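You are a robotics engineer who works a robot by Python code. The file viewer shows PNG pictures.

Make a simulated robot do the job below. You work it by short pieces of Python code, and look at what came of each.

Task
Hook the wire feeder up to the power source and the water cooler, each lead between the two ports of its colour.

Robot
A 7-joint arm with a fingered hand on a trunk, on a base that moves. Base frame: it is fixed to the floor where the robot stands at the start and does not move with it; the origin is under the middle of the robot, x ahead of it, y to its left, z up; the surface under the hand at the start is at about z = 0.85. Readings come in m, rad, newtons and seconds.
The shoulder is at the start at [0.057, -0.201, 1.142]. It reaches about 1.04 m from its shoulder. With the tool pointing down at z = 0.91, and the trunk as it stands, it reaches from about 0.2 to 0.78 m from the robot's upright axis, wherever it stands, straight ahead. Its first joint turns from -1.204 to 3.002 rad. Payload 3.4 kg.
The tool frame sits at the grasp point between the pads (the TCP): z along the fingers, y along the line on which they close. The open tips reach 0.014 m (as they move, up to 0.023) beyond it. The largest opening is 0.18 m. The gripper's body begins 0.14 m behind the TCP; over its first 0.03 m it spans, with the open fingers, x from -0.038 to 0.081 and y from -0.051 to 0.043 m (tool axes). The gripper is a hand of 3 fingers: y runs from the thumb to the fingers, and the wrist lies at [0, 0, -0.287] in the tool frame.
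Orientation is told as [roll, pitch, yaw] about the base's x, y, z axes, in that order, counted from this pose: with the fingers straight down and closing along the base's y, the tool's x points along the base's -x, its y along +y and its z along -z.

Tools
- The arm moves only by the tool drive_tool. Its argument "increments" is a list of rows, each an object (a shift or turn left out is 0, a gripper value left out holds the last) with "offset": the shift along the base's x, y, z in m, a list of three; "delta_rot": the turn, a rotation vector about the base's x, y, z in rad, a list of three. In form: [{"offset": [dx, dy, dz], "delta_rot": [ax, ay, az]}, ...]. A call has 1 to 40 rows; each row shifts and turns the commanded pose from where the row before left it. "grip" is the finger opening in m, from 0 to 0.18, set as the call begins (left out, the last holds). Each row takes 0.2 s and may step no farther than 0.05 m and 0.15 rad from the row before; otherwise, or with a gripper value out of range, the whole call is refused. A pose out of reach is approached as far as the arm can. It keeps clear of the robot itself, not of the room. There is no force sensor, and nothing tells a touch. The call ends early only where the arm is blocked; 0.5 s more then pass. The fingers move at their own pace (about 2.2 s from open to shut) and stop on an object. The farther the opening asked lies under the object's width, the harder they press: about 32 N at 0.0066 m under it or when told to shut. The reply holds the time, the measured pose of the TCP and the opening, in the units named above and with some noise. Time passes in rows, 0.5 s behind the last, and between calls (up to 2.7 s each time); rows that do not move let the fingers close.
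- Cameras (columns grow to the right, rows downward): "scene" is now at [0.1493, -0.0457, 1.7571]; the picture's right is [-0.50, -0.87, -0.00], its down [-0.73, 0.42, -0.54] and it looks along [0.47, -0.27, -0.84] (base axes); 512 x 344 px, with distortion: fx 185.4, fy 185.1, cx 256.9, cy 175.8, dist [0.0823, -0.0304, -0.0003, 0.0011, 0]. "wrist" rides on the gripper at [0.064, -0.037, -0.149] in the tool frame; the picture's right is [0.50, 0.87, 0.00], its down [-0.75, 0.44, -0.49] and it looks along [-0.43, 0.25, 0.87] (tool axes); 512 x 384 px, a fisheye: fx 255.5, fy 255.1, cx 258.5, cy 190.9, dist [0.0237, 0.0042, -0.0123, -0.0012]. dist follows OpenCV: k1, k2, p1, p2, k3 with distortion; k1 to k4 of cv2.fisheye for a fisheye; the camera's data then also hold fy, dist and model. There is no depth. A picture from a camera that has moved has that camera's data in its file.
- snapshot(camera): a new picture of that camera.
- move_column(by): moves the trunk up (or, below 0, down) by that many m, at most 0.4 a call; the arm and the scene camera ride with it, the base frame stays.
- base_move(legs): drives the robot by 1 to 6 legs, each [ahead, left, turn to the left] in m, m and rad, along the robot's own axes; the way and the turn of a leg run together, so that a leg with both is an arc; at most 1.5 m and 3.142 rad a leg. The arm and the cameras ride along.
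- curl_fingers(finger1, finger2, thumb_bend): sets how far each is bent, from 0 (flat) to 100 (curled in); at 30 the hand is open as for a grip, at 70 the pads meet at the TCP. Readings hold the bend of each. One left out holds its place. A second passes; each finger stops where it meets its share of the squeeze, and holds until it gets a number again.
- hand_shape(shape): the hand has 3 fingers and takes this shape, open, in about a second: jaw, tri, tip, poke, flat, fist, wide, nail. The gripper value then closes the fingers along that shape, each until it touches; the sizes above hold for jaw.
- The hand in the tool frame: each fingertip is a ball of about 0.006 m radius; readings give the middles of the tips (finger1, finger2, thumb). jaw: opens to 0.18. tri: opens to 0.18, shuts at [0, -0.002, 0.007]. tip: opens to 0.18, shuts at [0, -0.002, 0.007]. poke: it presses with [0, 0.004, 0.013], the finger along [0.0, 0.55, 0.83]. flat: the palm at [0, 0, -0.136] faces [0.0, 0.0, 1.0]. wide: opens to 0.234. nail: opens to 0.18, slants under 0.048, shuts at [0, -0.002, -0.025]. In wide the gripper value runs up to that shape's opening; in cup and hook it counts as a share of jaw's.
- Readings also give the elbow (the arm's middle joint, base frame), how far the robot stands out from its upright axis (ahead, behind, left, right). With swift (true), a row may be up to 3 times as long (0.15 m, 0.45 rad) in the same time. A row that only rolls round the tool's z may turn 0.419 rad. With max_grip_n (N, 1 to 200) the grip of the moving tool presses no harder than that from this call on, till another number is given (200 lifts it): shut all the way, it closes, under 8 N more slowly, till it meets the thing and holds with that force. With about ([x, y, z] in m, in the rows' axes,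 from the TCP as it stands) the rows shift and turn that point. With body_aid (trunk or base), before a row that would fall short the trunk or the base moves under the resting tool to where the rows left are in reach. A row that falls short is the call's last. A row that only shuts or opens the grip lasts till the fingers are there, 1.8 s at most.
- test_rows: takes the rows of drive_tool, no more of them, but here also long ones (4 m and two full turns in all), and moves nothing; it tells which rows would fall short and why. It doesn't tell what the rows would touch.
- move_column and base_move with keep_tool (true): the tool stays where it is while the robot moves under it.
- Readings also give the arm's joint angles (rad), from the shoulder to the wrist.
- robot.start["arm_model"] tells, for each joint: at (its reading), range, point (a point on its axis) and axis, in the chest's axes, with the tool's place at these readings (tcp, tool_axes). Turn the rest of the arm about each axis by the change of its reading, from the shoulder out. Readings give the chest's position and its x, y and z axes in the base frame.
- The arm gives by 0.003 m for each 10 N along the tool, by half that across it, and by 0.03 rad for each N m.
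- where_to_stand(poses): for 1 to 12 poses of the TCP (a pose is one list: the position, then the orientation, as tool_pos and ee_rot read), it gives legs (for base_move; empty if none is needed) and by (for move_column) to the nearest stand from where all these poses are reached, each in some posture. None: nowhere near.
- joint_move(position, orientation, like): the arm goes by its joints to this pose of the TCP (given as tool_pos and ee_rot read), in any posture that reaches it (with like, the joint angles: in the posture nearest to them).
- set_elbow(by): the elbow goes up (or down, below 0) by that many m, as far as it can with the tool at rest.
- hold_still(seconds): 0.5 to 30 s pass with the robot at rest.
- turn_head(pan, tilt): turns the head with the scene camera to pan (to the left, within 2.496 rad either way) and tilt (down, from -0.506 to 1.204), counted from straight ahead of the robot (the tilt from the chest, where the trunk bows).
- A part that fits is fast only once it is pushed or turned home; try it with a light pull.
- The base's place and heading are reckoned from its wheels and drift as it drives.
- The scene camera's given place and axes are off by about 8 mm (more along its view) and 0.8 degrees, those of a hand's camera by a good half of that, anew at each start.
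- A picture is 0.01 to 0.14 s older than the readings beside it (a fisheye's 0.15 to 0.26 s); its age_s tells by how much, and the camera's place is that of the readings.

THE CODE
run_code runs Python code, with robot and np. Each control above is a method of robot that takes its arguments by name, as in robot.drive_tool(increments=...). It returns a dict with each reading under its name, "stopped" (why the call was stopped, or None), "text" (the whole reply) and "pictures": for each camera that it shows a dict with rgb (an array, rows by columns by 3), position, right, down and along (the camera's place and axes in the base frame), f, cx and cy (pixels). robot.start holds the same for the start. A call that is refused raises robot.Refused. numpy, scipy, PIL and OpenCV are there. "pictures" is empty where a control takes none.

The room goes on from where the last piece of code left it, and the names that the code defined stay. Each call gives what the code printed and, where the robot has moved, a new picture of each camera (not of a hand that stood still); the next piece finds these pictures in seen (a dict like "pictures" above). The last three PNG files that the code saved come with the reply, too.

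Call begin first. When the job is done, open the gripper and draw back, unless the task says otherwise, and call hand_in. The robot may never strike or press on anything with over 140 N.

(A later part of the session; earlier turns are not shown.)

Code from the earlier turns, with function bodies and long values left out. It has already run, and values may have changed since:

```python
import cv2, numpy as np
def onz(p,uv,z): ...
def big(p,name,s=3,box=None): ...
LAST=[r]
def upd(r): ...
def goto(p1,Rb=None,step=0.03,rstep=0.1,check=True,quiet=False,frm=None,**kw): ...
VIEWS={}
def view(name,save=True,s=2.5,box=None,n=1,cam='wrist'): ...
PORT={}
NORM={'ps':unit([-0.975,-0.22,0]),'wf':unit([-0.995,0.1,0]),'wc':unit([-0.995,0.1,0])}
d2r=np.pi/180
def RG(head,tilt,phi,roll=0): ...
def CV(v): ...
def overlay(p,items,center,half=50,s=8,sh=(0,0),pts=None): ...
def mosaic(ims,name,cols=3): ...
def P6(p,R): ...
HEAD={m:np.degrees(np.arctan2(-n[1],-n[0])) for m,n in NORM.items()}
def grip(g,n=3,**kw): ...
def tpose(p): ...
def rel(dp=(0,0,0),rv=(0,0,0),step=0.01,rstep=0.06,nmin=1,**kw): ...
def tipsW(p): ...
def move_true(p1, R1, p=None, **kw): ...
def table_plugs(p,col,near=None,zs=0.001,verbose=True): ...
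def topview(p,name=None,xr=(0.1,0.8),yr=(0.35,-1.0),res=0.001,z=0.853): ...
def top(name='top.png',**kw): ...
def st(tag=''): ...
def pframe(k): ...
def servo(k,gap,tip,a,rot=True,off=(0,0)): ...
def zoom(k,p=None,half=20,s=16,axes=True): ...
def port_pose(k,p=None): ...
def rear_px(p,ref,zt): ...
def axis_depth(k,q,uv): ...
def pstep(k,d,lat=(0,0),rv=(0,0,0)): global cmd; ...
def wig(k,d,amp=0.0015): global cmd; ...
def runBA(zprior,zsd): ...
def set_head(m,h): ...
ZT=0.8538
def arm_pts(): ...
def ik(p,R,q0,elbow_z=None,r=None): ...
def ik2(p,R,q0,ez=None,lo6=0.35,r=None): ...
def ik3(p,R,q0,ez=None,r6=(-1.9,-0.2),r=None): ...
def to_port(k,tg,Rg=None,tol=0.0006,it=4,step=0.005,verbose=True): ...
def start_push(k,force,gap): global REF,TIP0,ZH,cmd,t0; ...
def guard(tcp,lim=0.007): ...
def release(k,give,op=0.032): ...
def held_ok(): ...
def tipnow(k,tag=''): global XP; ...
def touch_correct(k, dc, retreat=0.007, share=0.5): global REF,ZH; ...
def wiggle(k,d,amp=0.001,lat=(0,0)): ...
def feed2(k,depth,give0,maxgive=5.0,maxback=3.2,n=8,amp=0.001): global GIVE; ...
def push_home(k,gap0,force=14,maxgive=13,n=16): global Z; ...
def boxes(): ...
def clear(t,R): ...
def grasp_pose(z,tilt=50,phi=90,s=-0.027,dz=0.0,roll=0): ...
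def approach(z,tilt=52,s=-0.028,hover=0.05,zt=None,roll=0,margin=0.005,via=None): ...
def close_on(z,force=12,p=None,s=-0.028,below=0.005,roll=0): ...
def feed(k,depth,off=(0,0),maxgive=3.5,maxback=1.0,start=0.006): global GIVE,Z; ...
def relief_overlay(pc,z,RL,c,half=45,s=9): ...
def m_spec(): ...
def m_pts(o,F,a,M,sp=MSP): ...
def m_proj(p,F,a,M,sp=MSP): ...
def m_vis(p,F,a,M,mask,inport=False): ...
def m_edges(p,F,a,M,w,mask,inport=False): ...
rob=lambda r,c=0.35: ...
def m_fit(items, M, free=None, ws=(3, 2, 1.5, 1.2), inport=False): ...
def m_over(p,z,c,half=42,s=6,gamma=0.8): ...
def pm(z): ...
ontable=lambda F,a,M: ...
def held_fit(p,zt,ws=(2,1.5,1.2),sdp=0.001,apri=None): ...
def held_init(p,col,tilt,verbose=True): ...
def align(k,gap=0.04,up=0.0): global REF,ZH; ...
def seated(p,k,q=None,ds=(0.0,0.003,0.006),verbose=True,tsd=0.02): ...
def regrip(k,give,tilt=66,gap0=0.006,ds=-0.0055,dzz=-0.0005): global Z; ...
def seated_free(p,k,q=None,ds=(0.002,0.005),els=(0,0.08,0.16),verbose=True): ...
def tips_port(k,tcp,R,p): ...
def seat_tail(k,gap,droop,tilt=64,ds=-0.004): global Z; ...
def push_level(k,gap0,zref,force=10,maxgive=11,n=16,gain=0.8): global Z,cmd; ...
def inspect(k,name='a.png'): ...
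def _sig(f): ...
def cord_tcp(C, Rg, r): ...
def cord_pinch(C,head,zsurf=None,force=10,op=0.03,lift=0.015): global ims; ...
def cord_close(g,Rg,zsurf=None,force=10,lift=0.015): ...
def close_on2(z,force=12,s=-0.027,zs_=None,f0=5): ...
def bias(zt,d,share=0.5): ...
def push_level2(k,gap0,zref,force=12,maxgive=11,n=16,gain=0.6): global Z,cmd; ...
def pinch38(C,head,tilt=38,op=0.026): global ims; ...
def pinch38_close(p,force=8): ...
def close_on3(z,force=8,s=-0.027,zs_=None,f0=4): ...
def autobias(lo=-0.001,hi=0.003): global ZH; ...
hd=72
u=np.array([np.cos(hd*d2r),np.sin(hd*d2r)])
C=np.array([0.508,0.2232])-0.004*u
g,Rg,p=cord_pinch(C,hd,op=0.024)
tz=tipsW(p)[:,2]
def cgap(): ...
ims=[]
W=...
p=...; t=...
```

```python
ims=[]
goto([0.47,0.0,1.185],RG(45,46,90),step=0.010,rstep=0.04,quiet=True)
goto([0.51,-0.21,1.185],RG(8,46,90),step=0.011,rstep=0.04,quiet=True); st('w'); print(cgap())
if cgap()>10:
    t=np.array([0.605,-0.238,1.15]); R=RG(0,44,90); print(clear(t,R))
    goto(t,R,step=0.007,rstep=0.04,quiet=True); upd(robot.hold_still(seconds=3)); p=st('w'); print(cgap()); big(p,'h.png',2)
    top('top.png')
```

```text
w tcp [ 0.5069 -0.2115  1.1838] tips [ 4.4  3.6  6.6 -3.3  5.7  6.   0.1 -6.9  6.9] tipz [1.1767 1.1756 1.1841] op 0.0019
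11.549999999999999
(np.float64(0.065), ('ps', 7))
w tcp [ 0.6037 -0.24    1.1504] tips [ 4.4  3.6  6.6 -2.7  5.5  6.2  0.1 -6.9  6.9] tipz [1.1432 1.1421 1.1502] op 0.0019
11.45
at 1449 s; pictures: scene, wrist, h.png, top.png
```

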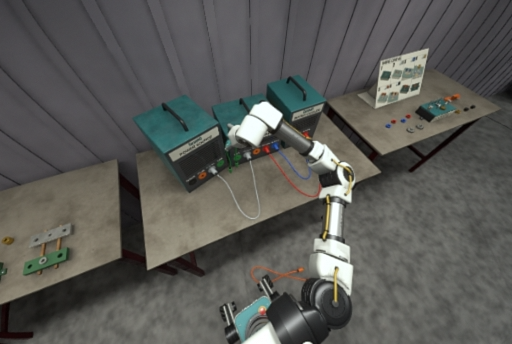

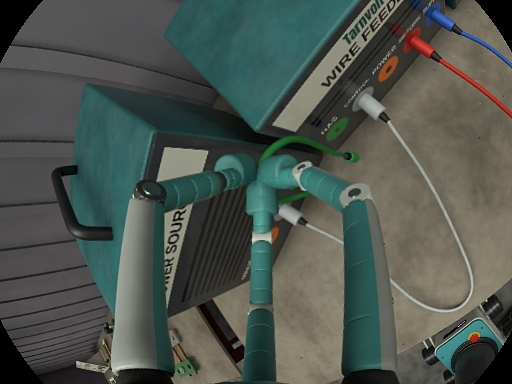

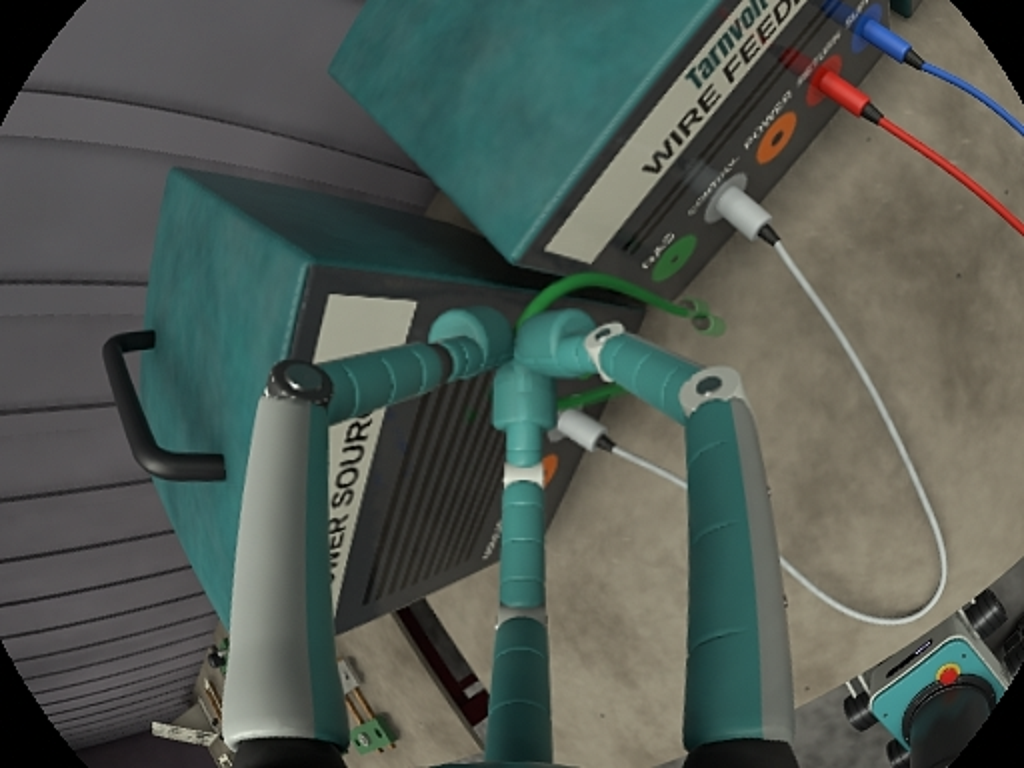

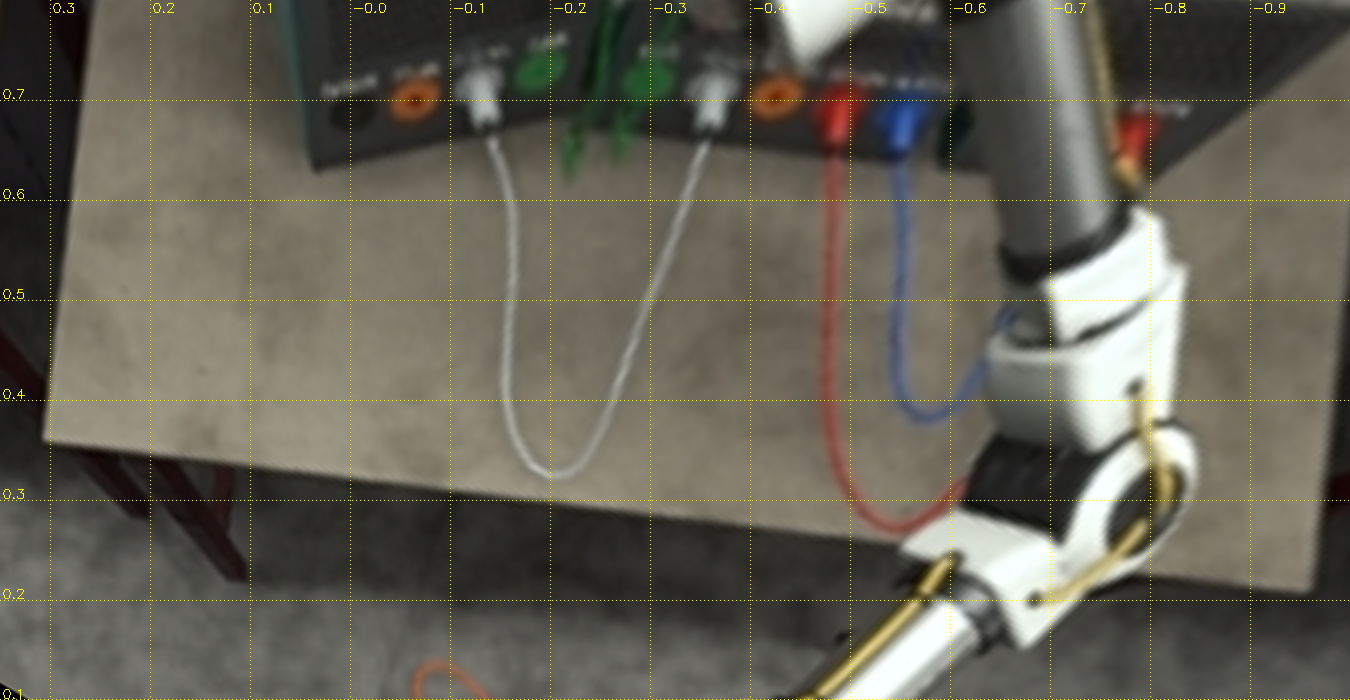

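```python
ims=[]
goto([0.60,-0.238,1.122],RG(0,42,90),step=0.005,quiet=True); upd(robot.hold_still(seconds=1)); st('touch')
for i,(t,tl) in enumerate([((0.545,-0.236,1.105),38),((0.49,-0.233,1.065),30),((0.425,-0.228,1.015),22)]):
    goto(t,RG(0,tl,90),step=0.006,rstep=0.03,quiet=True); p=st('w'); print(cgap()); big(p,f'h{i}.png',1.5)
```

```text
touch tcp [ 0.5993 -0.2364  1.1244] tips [ 4.4  3.6  6.6 -3.2  5.5  6.1  0.1 -6.9  6.9] tipz [1.1171 1.1162 1.1239] op 0.0019
w tcp [ 0.5447 -0.2366  1.1056] tips [ 4.4  3.6  6.6 -3.2  5.5  6.1  0.1 -6.9  6.9] tipz [1.0982 1.0974 1.1044] op 0.0019
11.45
w tcp [ 0.4897 -0.2335  1.0676] tips [ 3.1  4.   7.3 -3.2  5.5  6.1  0.1 -6.9  6.9] tipz [1.0593 1.0596 1.0651] op 0.0019
11.65
w tcp [ 0.4248 -0.2288  1.0172] tips [ 3.1  4.   7.3 -1.9  4.8  5.4  0.1 -6.9  6.9] tipz [1.0089 1.0104 1.0133] op 0.0019
11.299999999999999
at 1469 s; pictures: scene, wrist, h0.png, h1.png, h2.png
```

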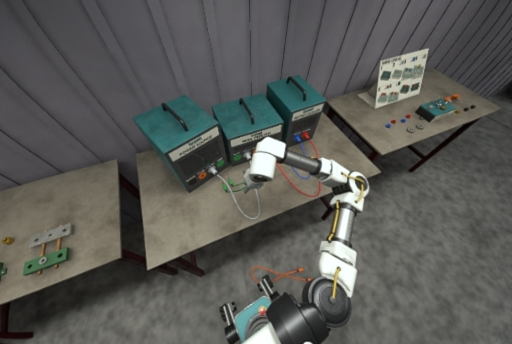

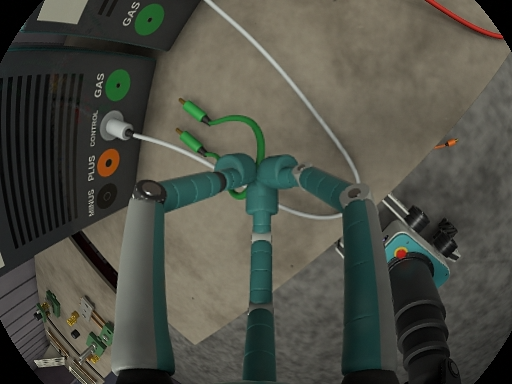

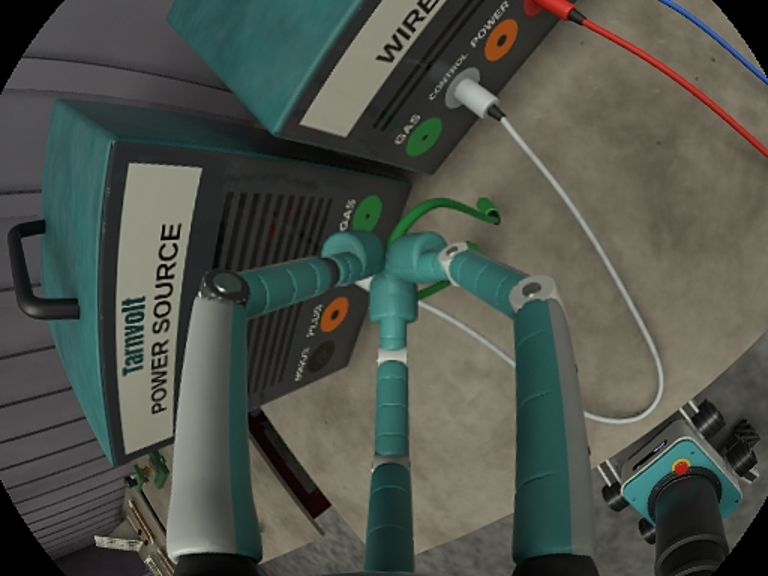

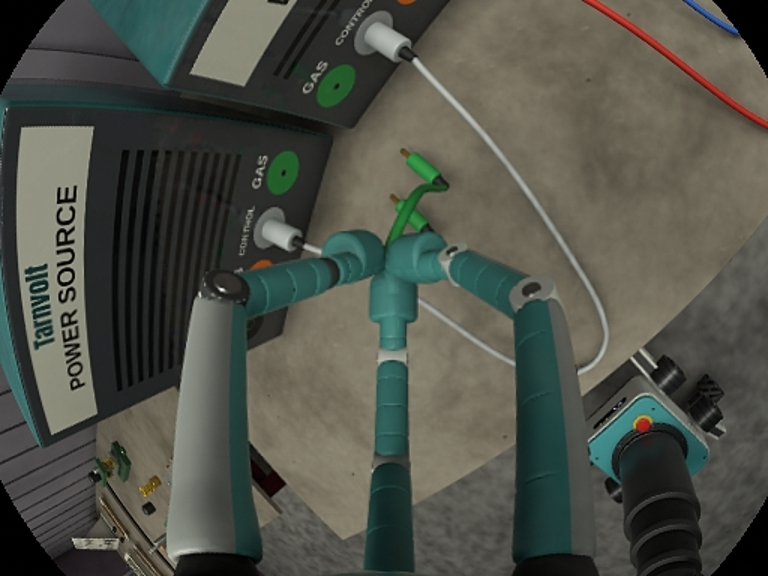

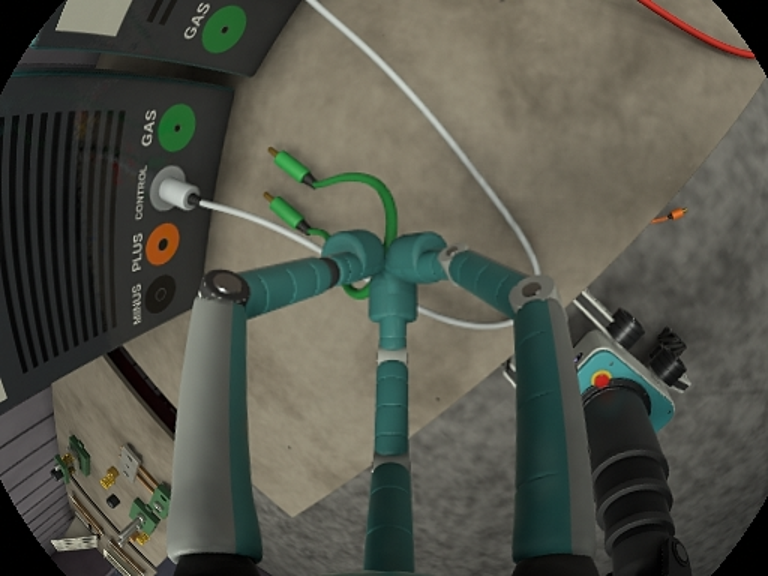

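```python
pc=CV(p); S=[onz(pc,np.array(uv,float),ZT+0.008) for uv in ((209,122),(204,154))]; print(S); Sm=np.mean(S,0)
t0_=tipsW(p).mean(0); print(np.linalg.norm(t0_-Sm))
r0=np.hypot(t0_[0]-Sm[0],t0_[2]-Sm[2]); a0=np.arctan2(t0_[2]-Sm[2],Sm[0]-t0_[0])
for i,(f,tl) in enumerate([(0.35,15),(0.7,8),(1.0,2)]):
    an=a0*(1-f)+0.04*f; r=r0*(1-f)+0.197*f
    t=np.array([Sm[0]-r*np.cos(an),-0.228+0.008*f,Sm[2]+r*np.sin(an)+0.007]); print(t)
    goto(t,RG(0,tl,90),step=0.006,rstep=0.03,quiet=True); p=st('w'); big(p,f'h{i}.png',1.5)
```

```text
[array([ 0.5476, -0.1906,  0.8618]), array([ 0.5323, -0.1459,  0.8618])]
0.19690167799599745
[ 0.3839 -0.2252  0.9784]
w tcp [ 0.3822 -0.2256  0.9799] tips [ 3.1  4.   7.3 -1.9  4.8  5.4 -0.2 -7.8  7. ] tipz [0.9718 0.9735 0.9751] op 0.0019
[ 0.3548 -0.2224  0.9269]
w tcp [ 0.3563 -0.2225  0.9303] tips [ 3.1  4.   7.3 -1.9  4.8  5.4 -0.2 -7.8  7. ] tipz [0.9225 0.9243 0.9244] op 0.0019
[ 0.3431 -0.22    0.8767]
w tcp [ 0.3434 -0.2193  0.878 ] tips [ 3.1  4.   7.3 -1.9  4.8  5.4 -0.2 -7.8  7. ] tipz [0.8706 0.8724 0.8713] op 0.0019
at 1479 s; pictures: scene, wrist, h0.png, h1.png, h2.png
```

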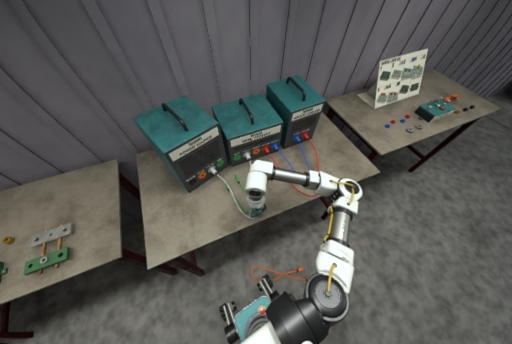

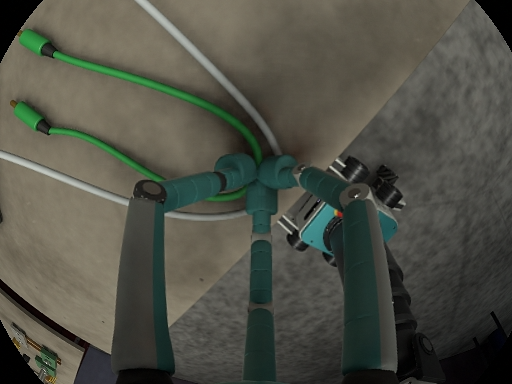

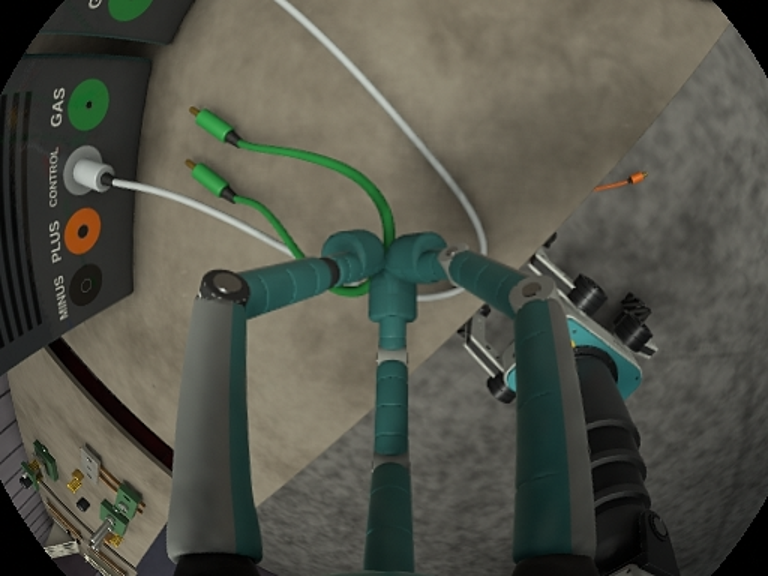

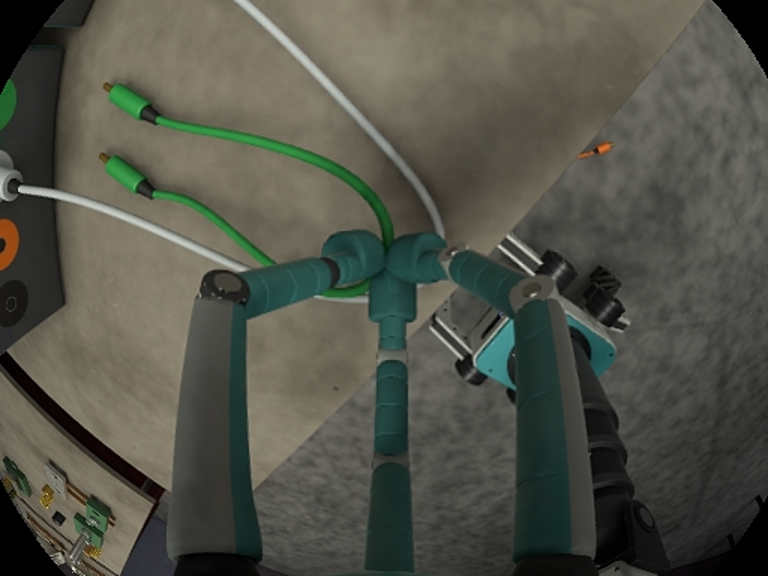

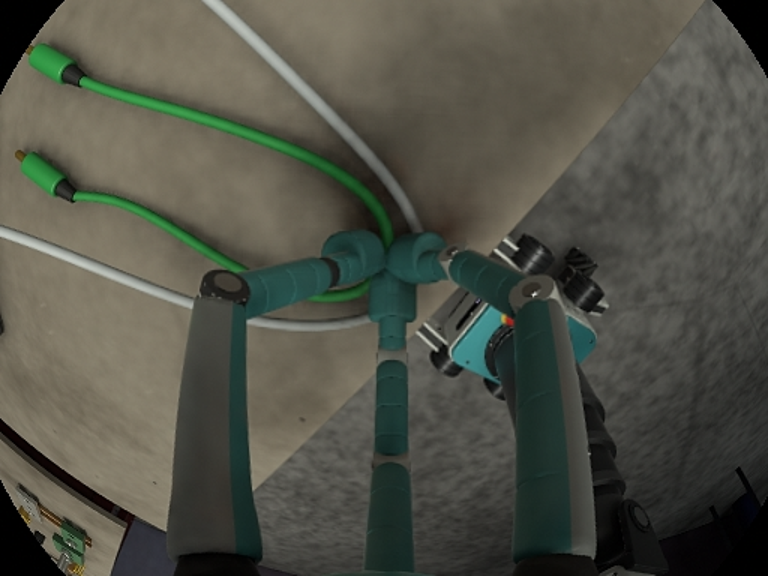

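```python
rel([0.002,0.004,-0.006],step=0.003); grip(0.016,max_grip_n=8); grip(0.016,n=4); rel([0,0,0.06],step=0.008); grip(0.07)
goto([0.50,-0.215,0.945],RG(3,42,90),step=0.02,rstep=0.07); upd(robot.hold_still(seconds=1))
p=view('g5',True,n=3); zs=table_plugs(p,'green',zs=0.0003); top('top.png')
```

```text
at [ 0.5012 -0.2146  0.9442] err mm [ 1.2  0.4 -0.8] rot err [ 0.    -0.001  0.001] q [1.477, 1.094, -1.152, 2.117, -2.136, 1.372, 0.935]
green F=[ 0.5889 -0.2224  0.8616] head=-3.2 elev=-3.1 D=[ 7.9  35.94  3.02 16.32] rms=0.20 n=58 sd=[0.27 0.12 0.3 ],[0.3 0.7]
green F=[ 0.5768 -0.1506  0.8616] head=-2.9 elev=-2.9 D=[ 7.9  35.94  3.02 16.32] rms=0.22 n=59 sd=[0.25 0.2  0.3 ],[0.6 0.8]
at 1491 s; pictures: scene, wrist, g5.png, top.png
```

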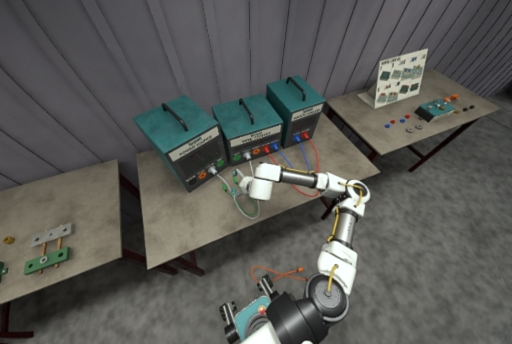

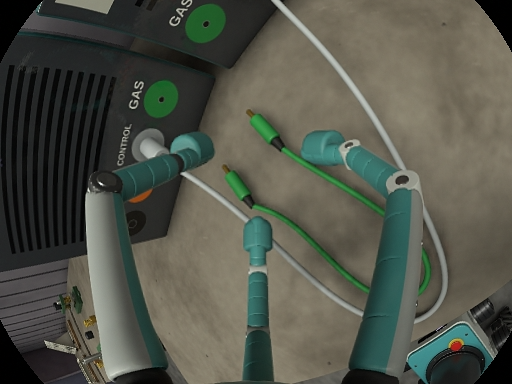

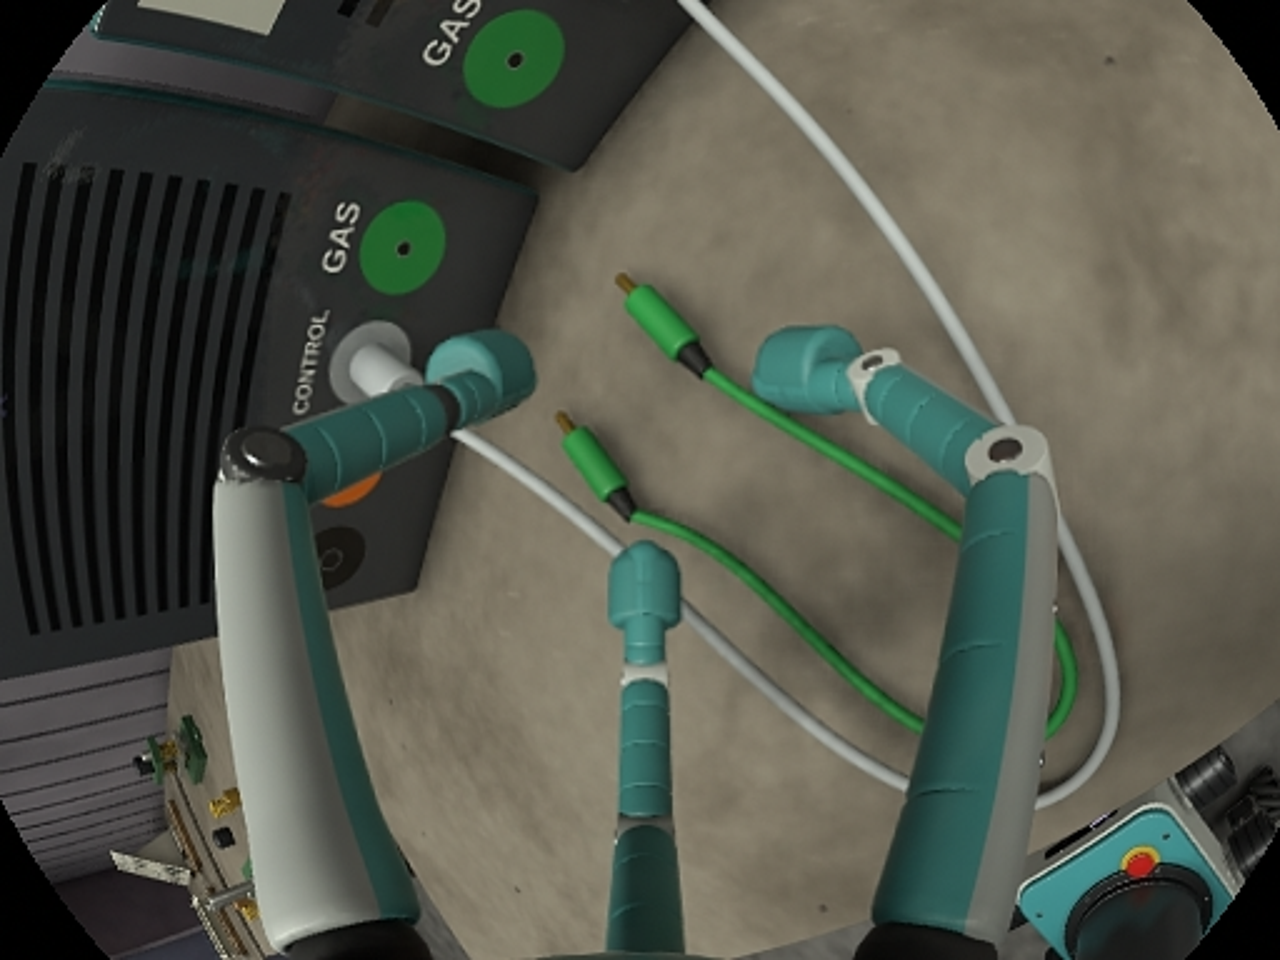

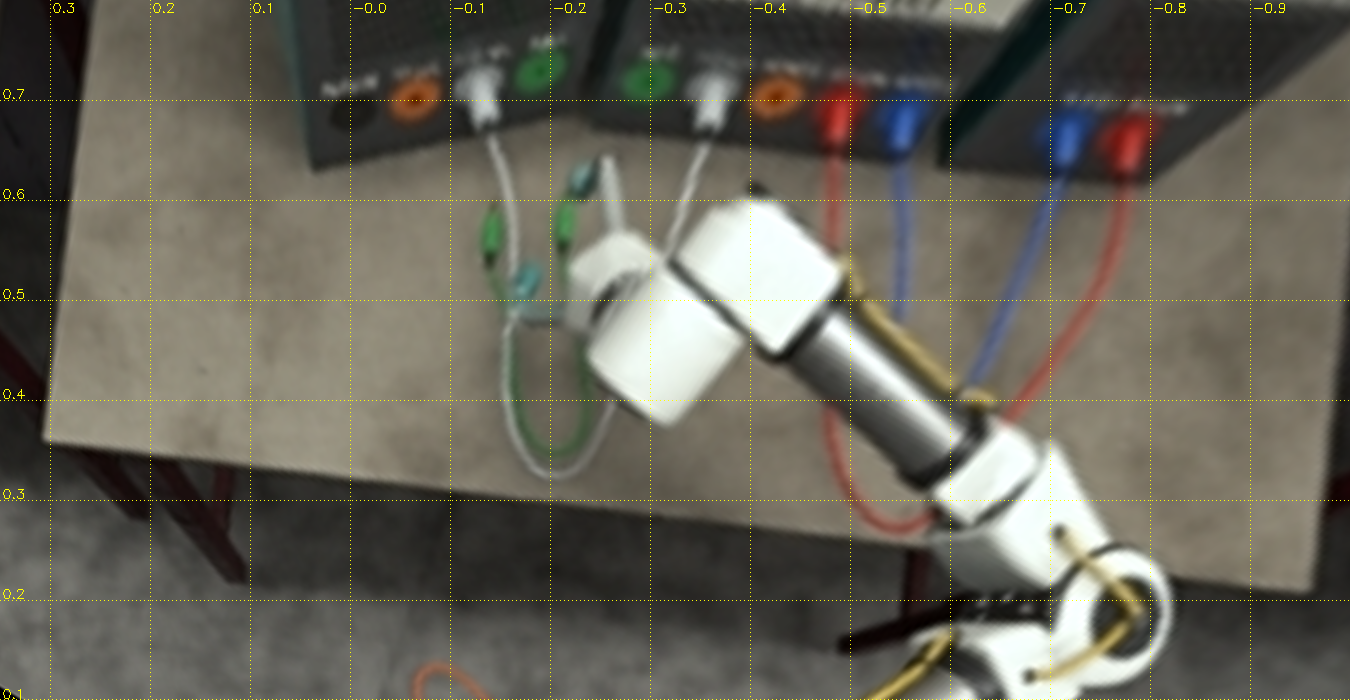

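```python
K='wf_green'
z=zs[0]; p,z=approach(z,tilt=53,s=-0.0275,hover=0.04)
ims=[overlay(CV(p),[z],(258,178),45,5)]
if z['rms']<0.35: ok=close_on3(z,force=7,s=-0.0275)
mosaic(ims,'a.png')
```

```text
clearance (np.float64(0.018), ('table', 5)) (np.float64(0.058), ('table', 5))
hover F=[ 0.5896 -0.2223  0.8616] head=-1.8 elev=-3.7 D=[ 7.9  35.94  3.02 16.32] rms=0.22 n=42 sd=[0.29 0.14 0.29],[0.3 0.5]
down  F=[ 0.5882 -0.2228  0.8615] head=-1.6 elev=-2.1 D=[ 7.9  35.94  3.02 16.32] rms=0.31 n=33 sd=[0.37 0.16 0.3 ],[0.5 0.7]
[-26.4 -14.6  -3.2 -24.2  18.6  -2.3  -8.    1.   21. ] [0.8592 0.8601 0.8828] [1.316, 1.026, -1.241, 2.063, -2.564, 1.216, 1.143]
low tcp [ 0.5604 -0.2227  0.8675] tips [ 12.8   6.7   8.4 -13.1   6.7   7.8  -0.3 -14.4   7.5] tipz [0.8572 0.8573 0.8744] op 0.0148
shut tcp [ 0.5601 -0.2232  0.8671] tips [ 11.7   5.3   8.  -12.    4.5   7.4  -0.5 -10.3   7.1] tipz [0.8582 0.859  0.8711] op 0.0126
lift0 tcp [ 0.561  -0.2236  0.8736] tips [ 11.2   7.8   7.3 -11.5   6.1   7.2   0.1  -8.5   6.9] tipz [0.863  0.8643 0.8762] op 0.0113
lift tcp [ 0.561  -0.2235  0.8735] tips [ 11.2   7.8   7.3 -11.5   6.1   7.2   0.   -6.9   5.2] tipz [0.8629 0.8642 0.8758] op 0.0113
at 1509 s; pictures: scene, wrist, a.png
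```

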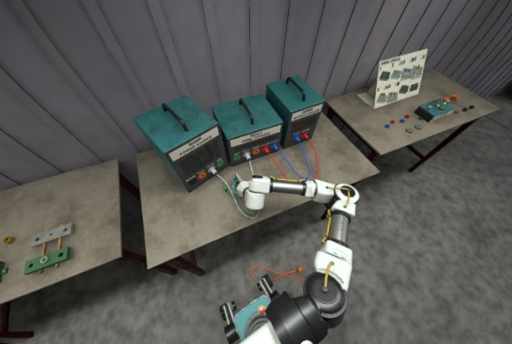

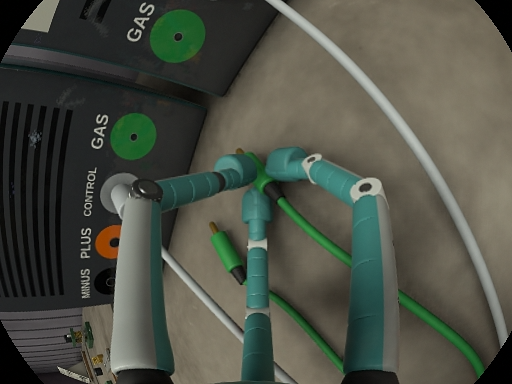

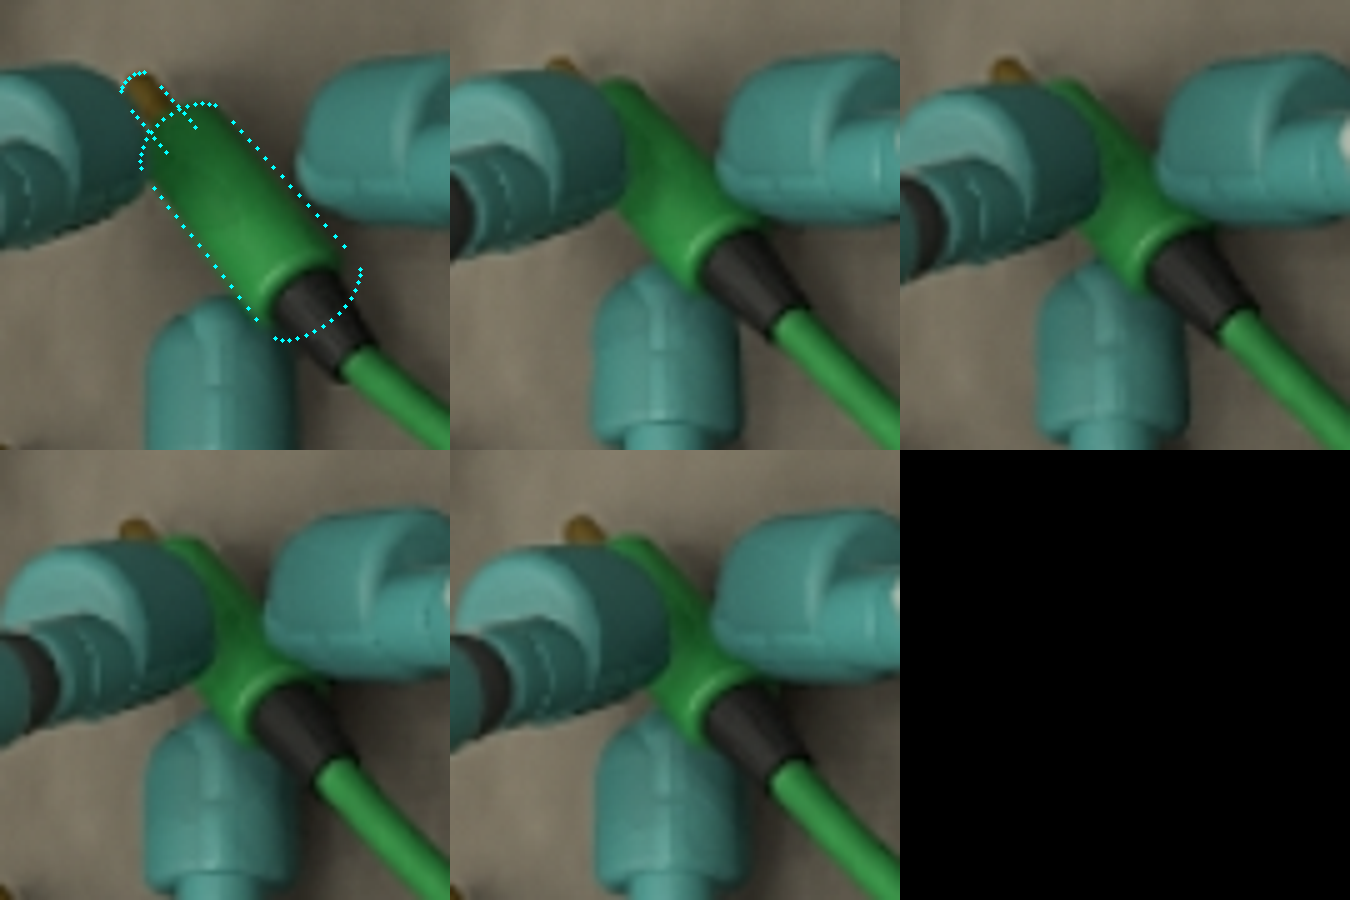

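```python
ims=[]
goto([0.565,-0.25,0.895],RG(-4,54,90),step=0.008,rstep=0.035); st('low'); print(cgap())
if held_ok() and cgap()>12:
    goto(PORT[K]+NORM['wf']*0.09+[0,0,0.008],RG(HEAD['wf'],55,90),step=0.008,rstep=0.04); st('up')
    p=view('h',False,n=4); z,ZH=held_init(p,'green',55); ims.append(m_over(CV(p),z,(258,178),45,5)); held_ok()
mosaic(ims,'a.png')
```

```text
at [ 0.5647 -0.2501  0.8956] err mm [-0.3 -0.1  0.6] rot err [0.004 0.003 0.005] q [1.344, 1.091, -1.225, 2.066, -2.525, 1.192, 1.129]
low tcp [ 0.566  -0.2505  0.8956] tips [ 11.2   7.8   7.3 -12.3   7.    7.6   0.1  -7.4   6.4] tipz [0.8849 0.8855 0.8978] op 0.0106
14.8
at [ 0.5789 -0.2744  0.9335] err mm [1.6 0.8 1. ] rot err [-0.006 -0.003  0.003] q [1.386, 1.105, -1.185, 2.039, -2.482, 1.223, 1.089]
up tcp [ 0.5777 -0.2746  0.9319] tips [ 11.2   7.8   7.3 -12.3   7.    7.6   0.1  -7.4   6.4] tipz [0.9213 0.9217 0.9343] op 0.0106
   -0.068 46 0.21 [-0.0009 -0.0091  0.0323] [-0.0423 -0.5173  0.8547]
   -0.068 46 0.21 [-0.0009 -0.0091  0.0323] [-0.0423 -0.5173  0.8547]
   -0.068 46 0.21 [-0.0009 -0.0091  0.0323] [-0.0423 -0.5173  0.8547]
   -0.064 45 0.21 [-0.0008 -0.0091  0.032 ] [-0.0434 -0.5158  0.8556]
at 1514 s; pictures: scene, wrist, a.png
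```

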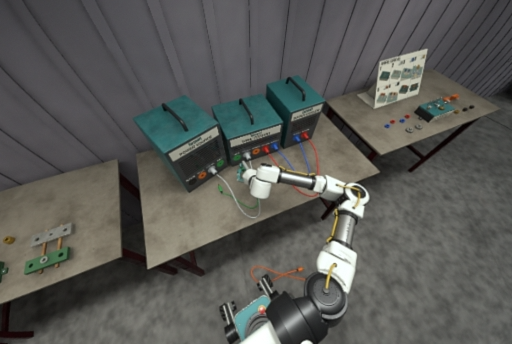

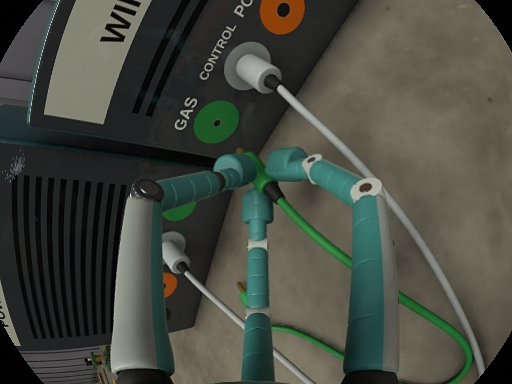

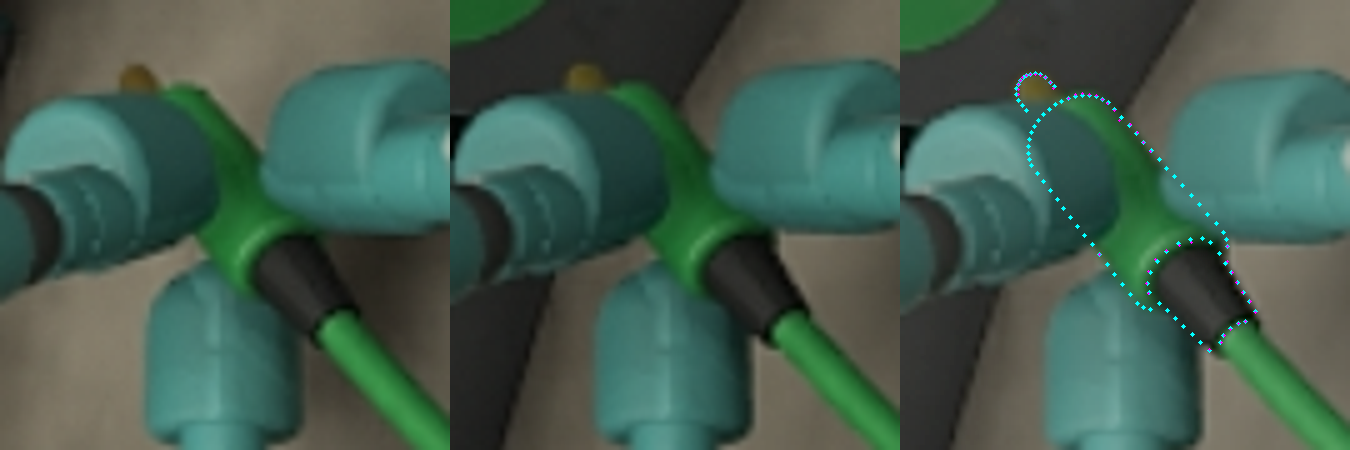

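```python
Z=[align(K,0.035)]
autobias(hi=0.002)
tip,s=tipnow(K,'cor'); a=pframe(K)@port_pose(K,VIEWS['_i'])[1]@ZH['a']; servo(K,0.012,tip,a)
dep=feed(K,0.005,maxgive=2.2,maxback=0.8)
mosaic(Z,'a.png',4)
```

```text
align tip [-42.3   1.9  -3.4] yaw 2.5 el -3.5 [-0.0008 -0.0091  0.032 ] [-0.0433 -0.5158  0.8556] rms 0.20 n 45
again [-0.0009 -0.009   0.0321] [-0.045  -0.5141  0.8565] tip [-0.0017 -0.0174  0.046 ] was [-0.0015 -0.0175  0.046 ] rms 0.22 n 46 [1.363, 1.082, -1.187, 2.061, -2.595, 1.26, 1.176]
bias 2.0 s -29.5
cor tip [-33.3   0.6  -1.2] yaw -0.0 el -0.4 back 0.0 across 0.0 m1.00 | tips [ 11   8   7 -12   7   8   0  -7   6]
a tip [-12.1  -0.2  -2. ] yaw -0.0 el -0.3 back 0.0 across 0.0 m0.99 | tips [ 11   8   7 -12   7   8   0  -7   6]
g tip [-11.3  -0.   -0.6] yaw -0.1 el -0.3 back 0.0 across 0.0 m0.99 | tips [ 11   8   7 -12   7   8   0  -7   6]
g tip [-8.7  0.2  1.1] yaw -0.1 el -0.4 back 0.1 across 0.2 m0.98 | tips [ 11   8   7 -12   7   8   0  -7   6]
g tip [-6.2 -0.3  0.6] yaw 0.0 el -0.4 back 0.1 across 0.2 m0.98 | tips [ 11   8   7 -12   7   8   0  -7   6]
0 tip [-4.2  0.4 -0.1] yaw -0.1 el -0.3 back 0.3 across 0.4 m0.94 | tips [ 11   8   7 -12   7   8   0  -7   6]
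        depth -4.3 give -0.5
1 tip [-2.4  0.3 -0.7] yaw -0.1 el -0.4 back 0.1 across 0.2 m0.95 | tips [ 11   8   7 -12   7   8   0  -7   6]
        depth -2.4 give -0.8
2 tip [-0.5  0.3 -0.2] yaw -0.1 el -0.4 back 0.3 across 0.4 m0.88 | tips [ 11   8   7 -12   7   8   0  -7   6]
        depth -0.6 give -1.2
3 tip [ 0.6 -0.6  0.3] yaw 0.0 el -0.4 back 0.1 across 0.5 m0.85 | tips [ 11   8   7 -12   7   8   0  -7   6]
        depth 0.7 give -0.8
4 tip [1.9 0.6 0.6] yaw -0.1 el -0.5 back -0.0 across 0.4 m0.84 | tips [ 11   8   7 -12   7   8   0  -7   6]
        depth 2.1 give -0.6
5 tip [3.5 0.6 0. ] yaw -0.1 el -0.4 back -0.0 across 0.4 m0.84 | tips [ 11   8   7 -12   7   8   0  -7   6]
        depth 3.6 give -0.7
6 tip [4.6 0.  0.6] yaw -0.0 el -0.3 back -0.0 across 0.4 m0.85 | tips [ 11   8   7 -12   7   8   0  -7   6]
        depth 4.8 give -0.3
7 tip [ 5.5 -0.1 -0. ] yaw -0.1 el -0.4 back 0.4 across 0.9 m0.84 | tips [ 11   8   7 -12   7   8   0  -7   6]
        depth 5.3 give 0.3
at 1530 s; pictures: scene, wrist, a.png
```

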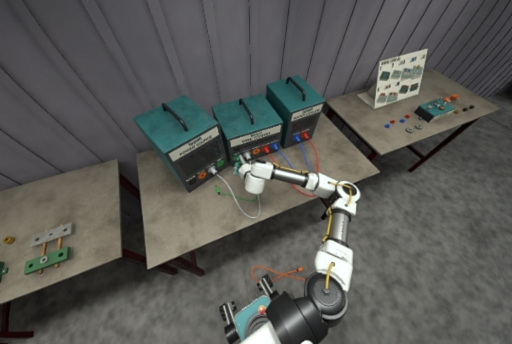

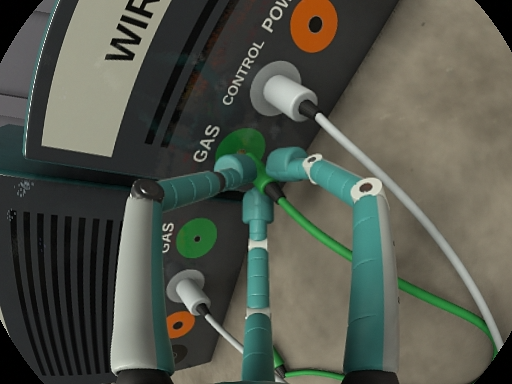

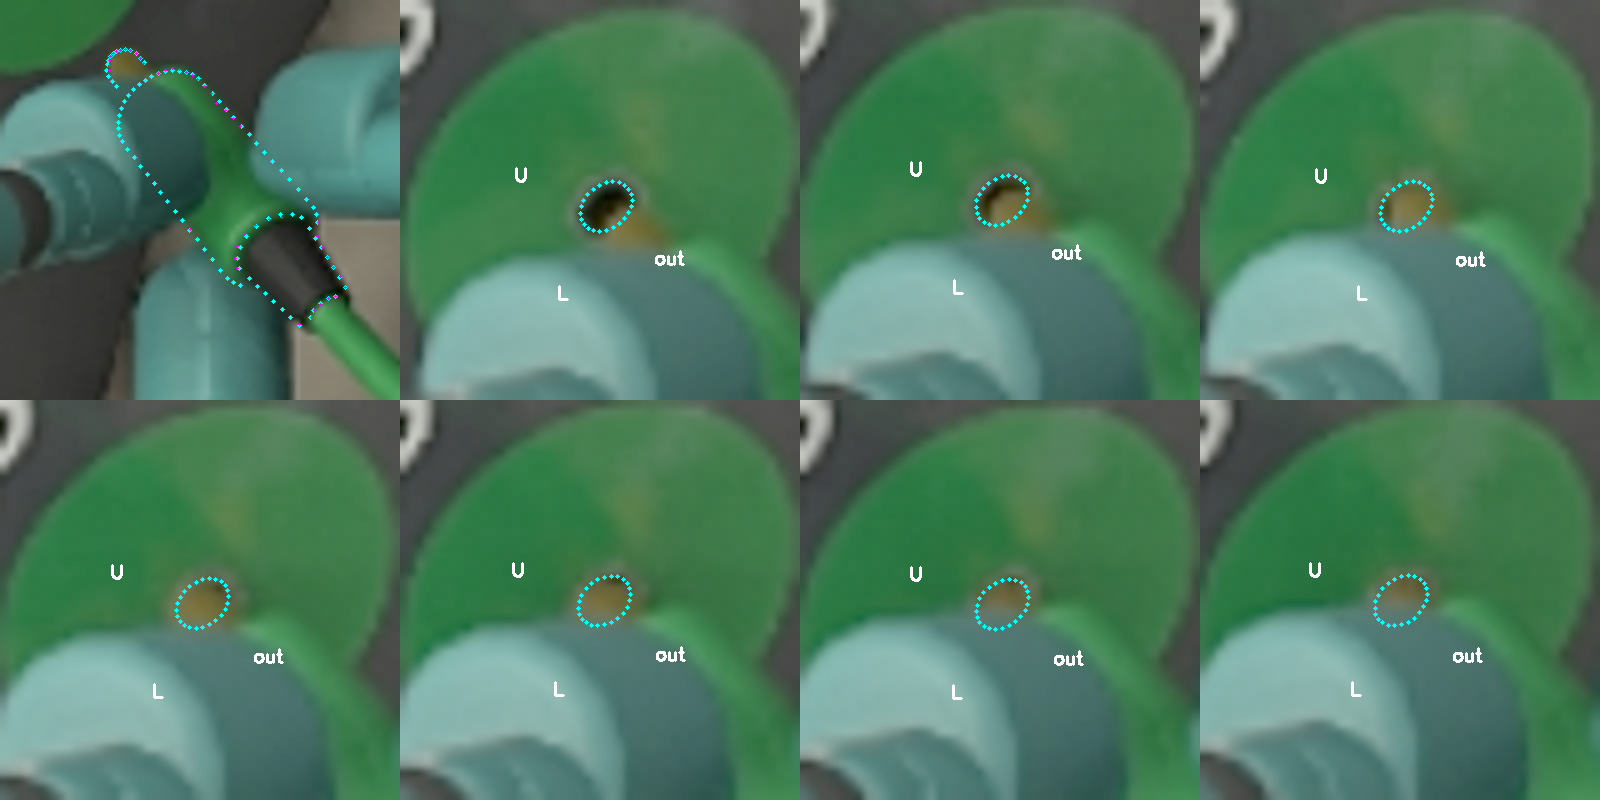

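```python
grip(0.0,max_grip_n=10); GIVE=max(GIVE,1.0)
dep=feed2(K,0.0098,GIVE,maxgive=4.5,maxback=3.2,n=8,amp=0.0008)
p=view('_i',False,n=3); z,q=seated_free(p,K,ds=(0.005,0.008),els=(0,0.05))
mosaic([zoom(K,s=8,half=25),m_over(q,z,(255,170),40,5)],'a.png',4)
```

```text
s tip [ 5.7  0.3 -0.4] yaw -0.1 el -0.4 back 0.7 across 0.6 m0.84 | tips [ 11   7   7 -12   7   7   0  -7   6]
0 tip [ 7.3 -0.2 -0.4] yaw -0.1 el -0.5 back 1.6 across 1.4 m0.83 | tips [ 12   7   7 -11   8   7  -1  -6   6]
        depth 5.7 give 0.9
1 tip [ 8.  -0.4 -0.1] yaw -0.0 el -0.5 back 1.9 across 1.5 m0.83 | tips [ 12   8   7 -11   8   7  -1  -6   6]
        depth 6.1 give 1.7
2 tip [ 8.6  0.  -0.1] yaw -0.0 el -0.4 back 2.6 across 1.5 m0.83 | tips [ 12   8   7 -11   8   7  -1  -6   6]
        depth 6.1 give 2.6
3 tip [11.2  0.3  0.6] yaw 0.0 el -0.4 back 2.1 across 1.3 m0.85 | tips [ 12   8   7 -11   8   7  -1  -6   6]
        depth 9.1 give 1.5
4 tip [12.1  0.5  0.5] yaw 0.1 el -0.2 back 2.3 across 1.1 m0.84 | tips [ 12   8   7 -11   8   7  -1  -6   6]
        depth 9.9 give 2.1
wf_green front face [-6.34 -0.16  0.1 ] rear [-42.27   0.17  -0.54] rms 0.23 28
at 1545 s; pictures: scene, wrist, a.png
```

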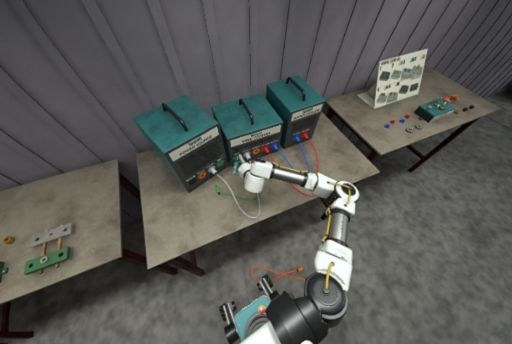

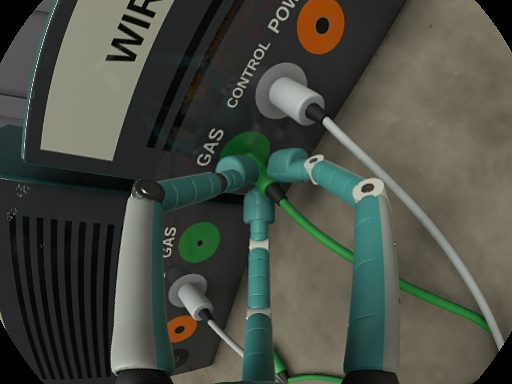

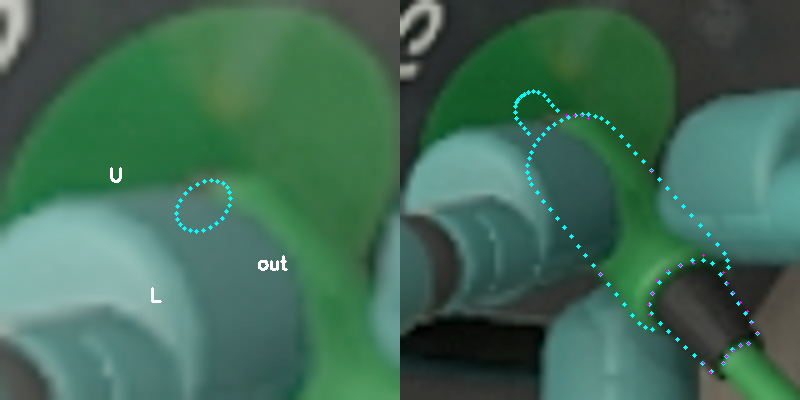

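```python
gap=regrip(K,GIVE,tilt=63); print(gap)
if gap is not None:
    tcp,R,q,p=port_pose(K); print(np.round(tips_port(K,tcp,R,p)*1000,1).ravel())
mosaic(Z,'a.png')
```

```text
wf_green front face [-5.97  0.2  -0.08] rear [-41.86   0.88  -1.8 ] rms 0.19 61
to_port [-53.6  -0.    2.7] -> [-53.9  -0.2   2.7]
wf_green front face [-6.55 -0.01  0.05] rear [-42.46   0.47  -1.35] rms 0.21 50
tips [  8.8   5.2   6.2 -10.    4.6   7.1  -0.3 -11.5   6.2] [1.328, 1.086, -1.199, 2.0, -2.679, 1.11, 1.173]
0.005969030707532177
[-50.1  -8.1  -4.  -49.7   9.9  -4.3 -43.1   0.2  10.4]
at 1554 s; pictures: scene, wrist, a.png
```

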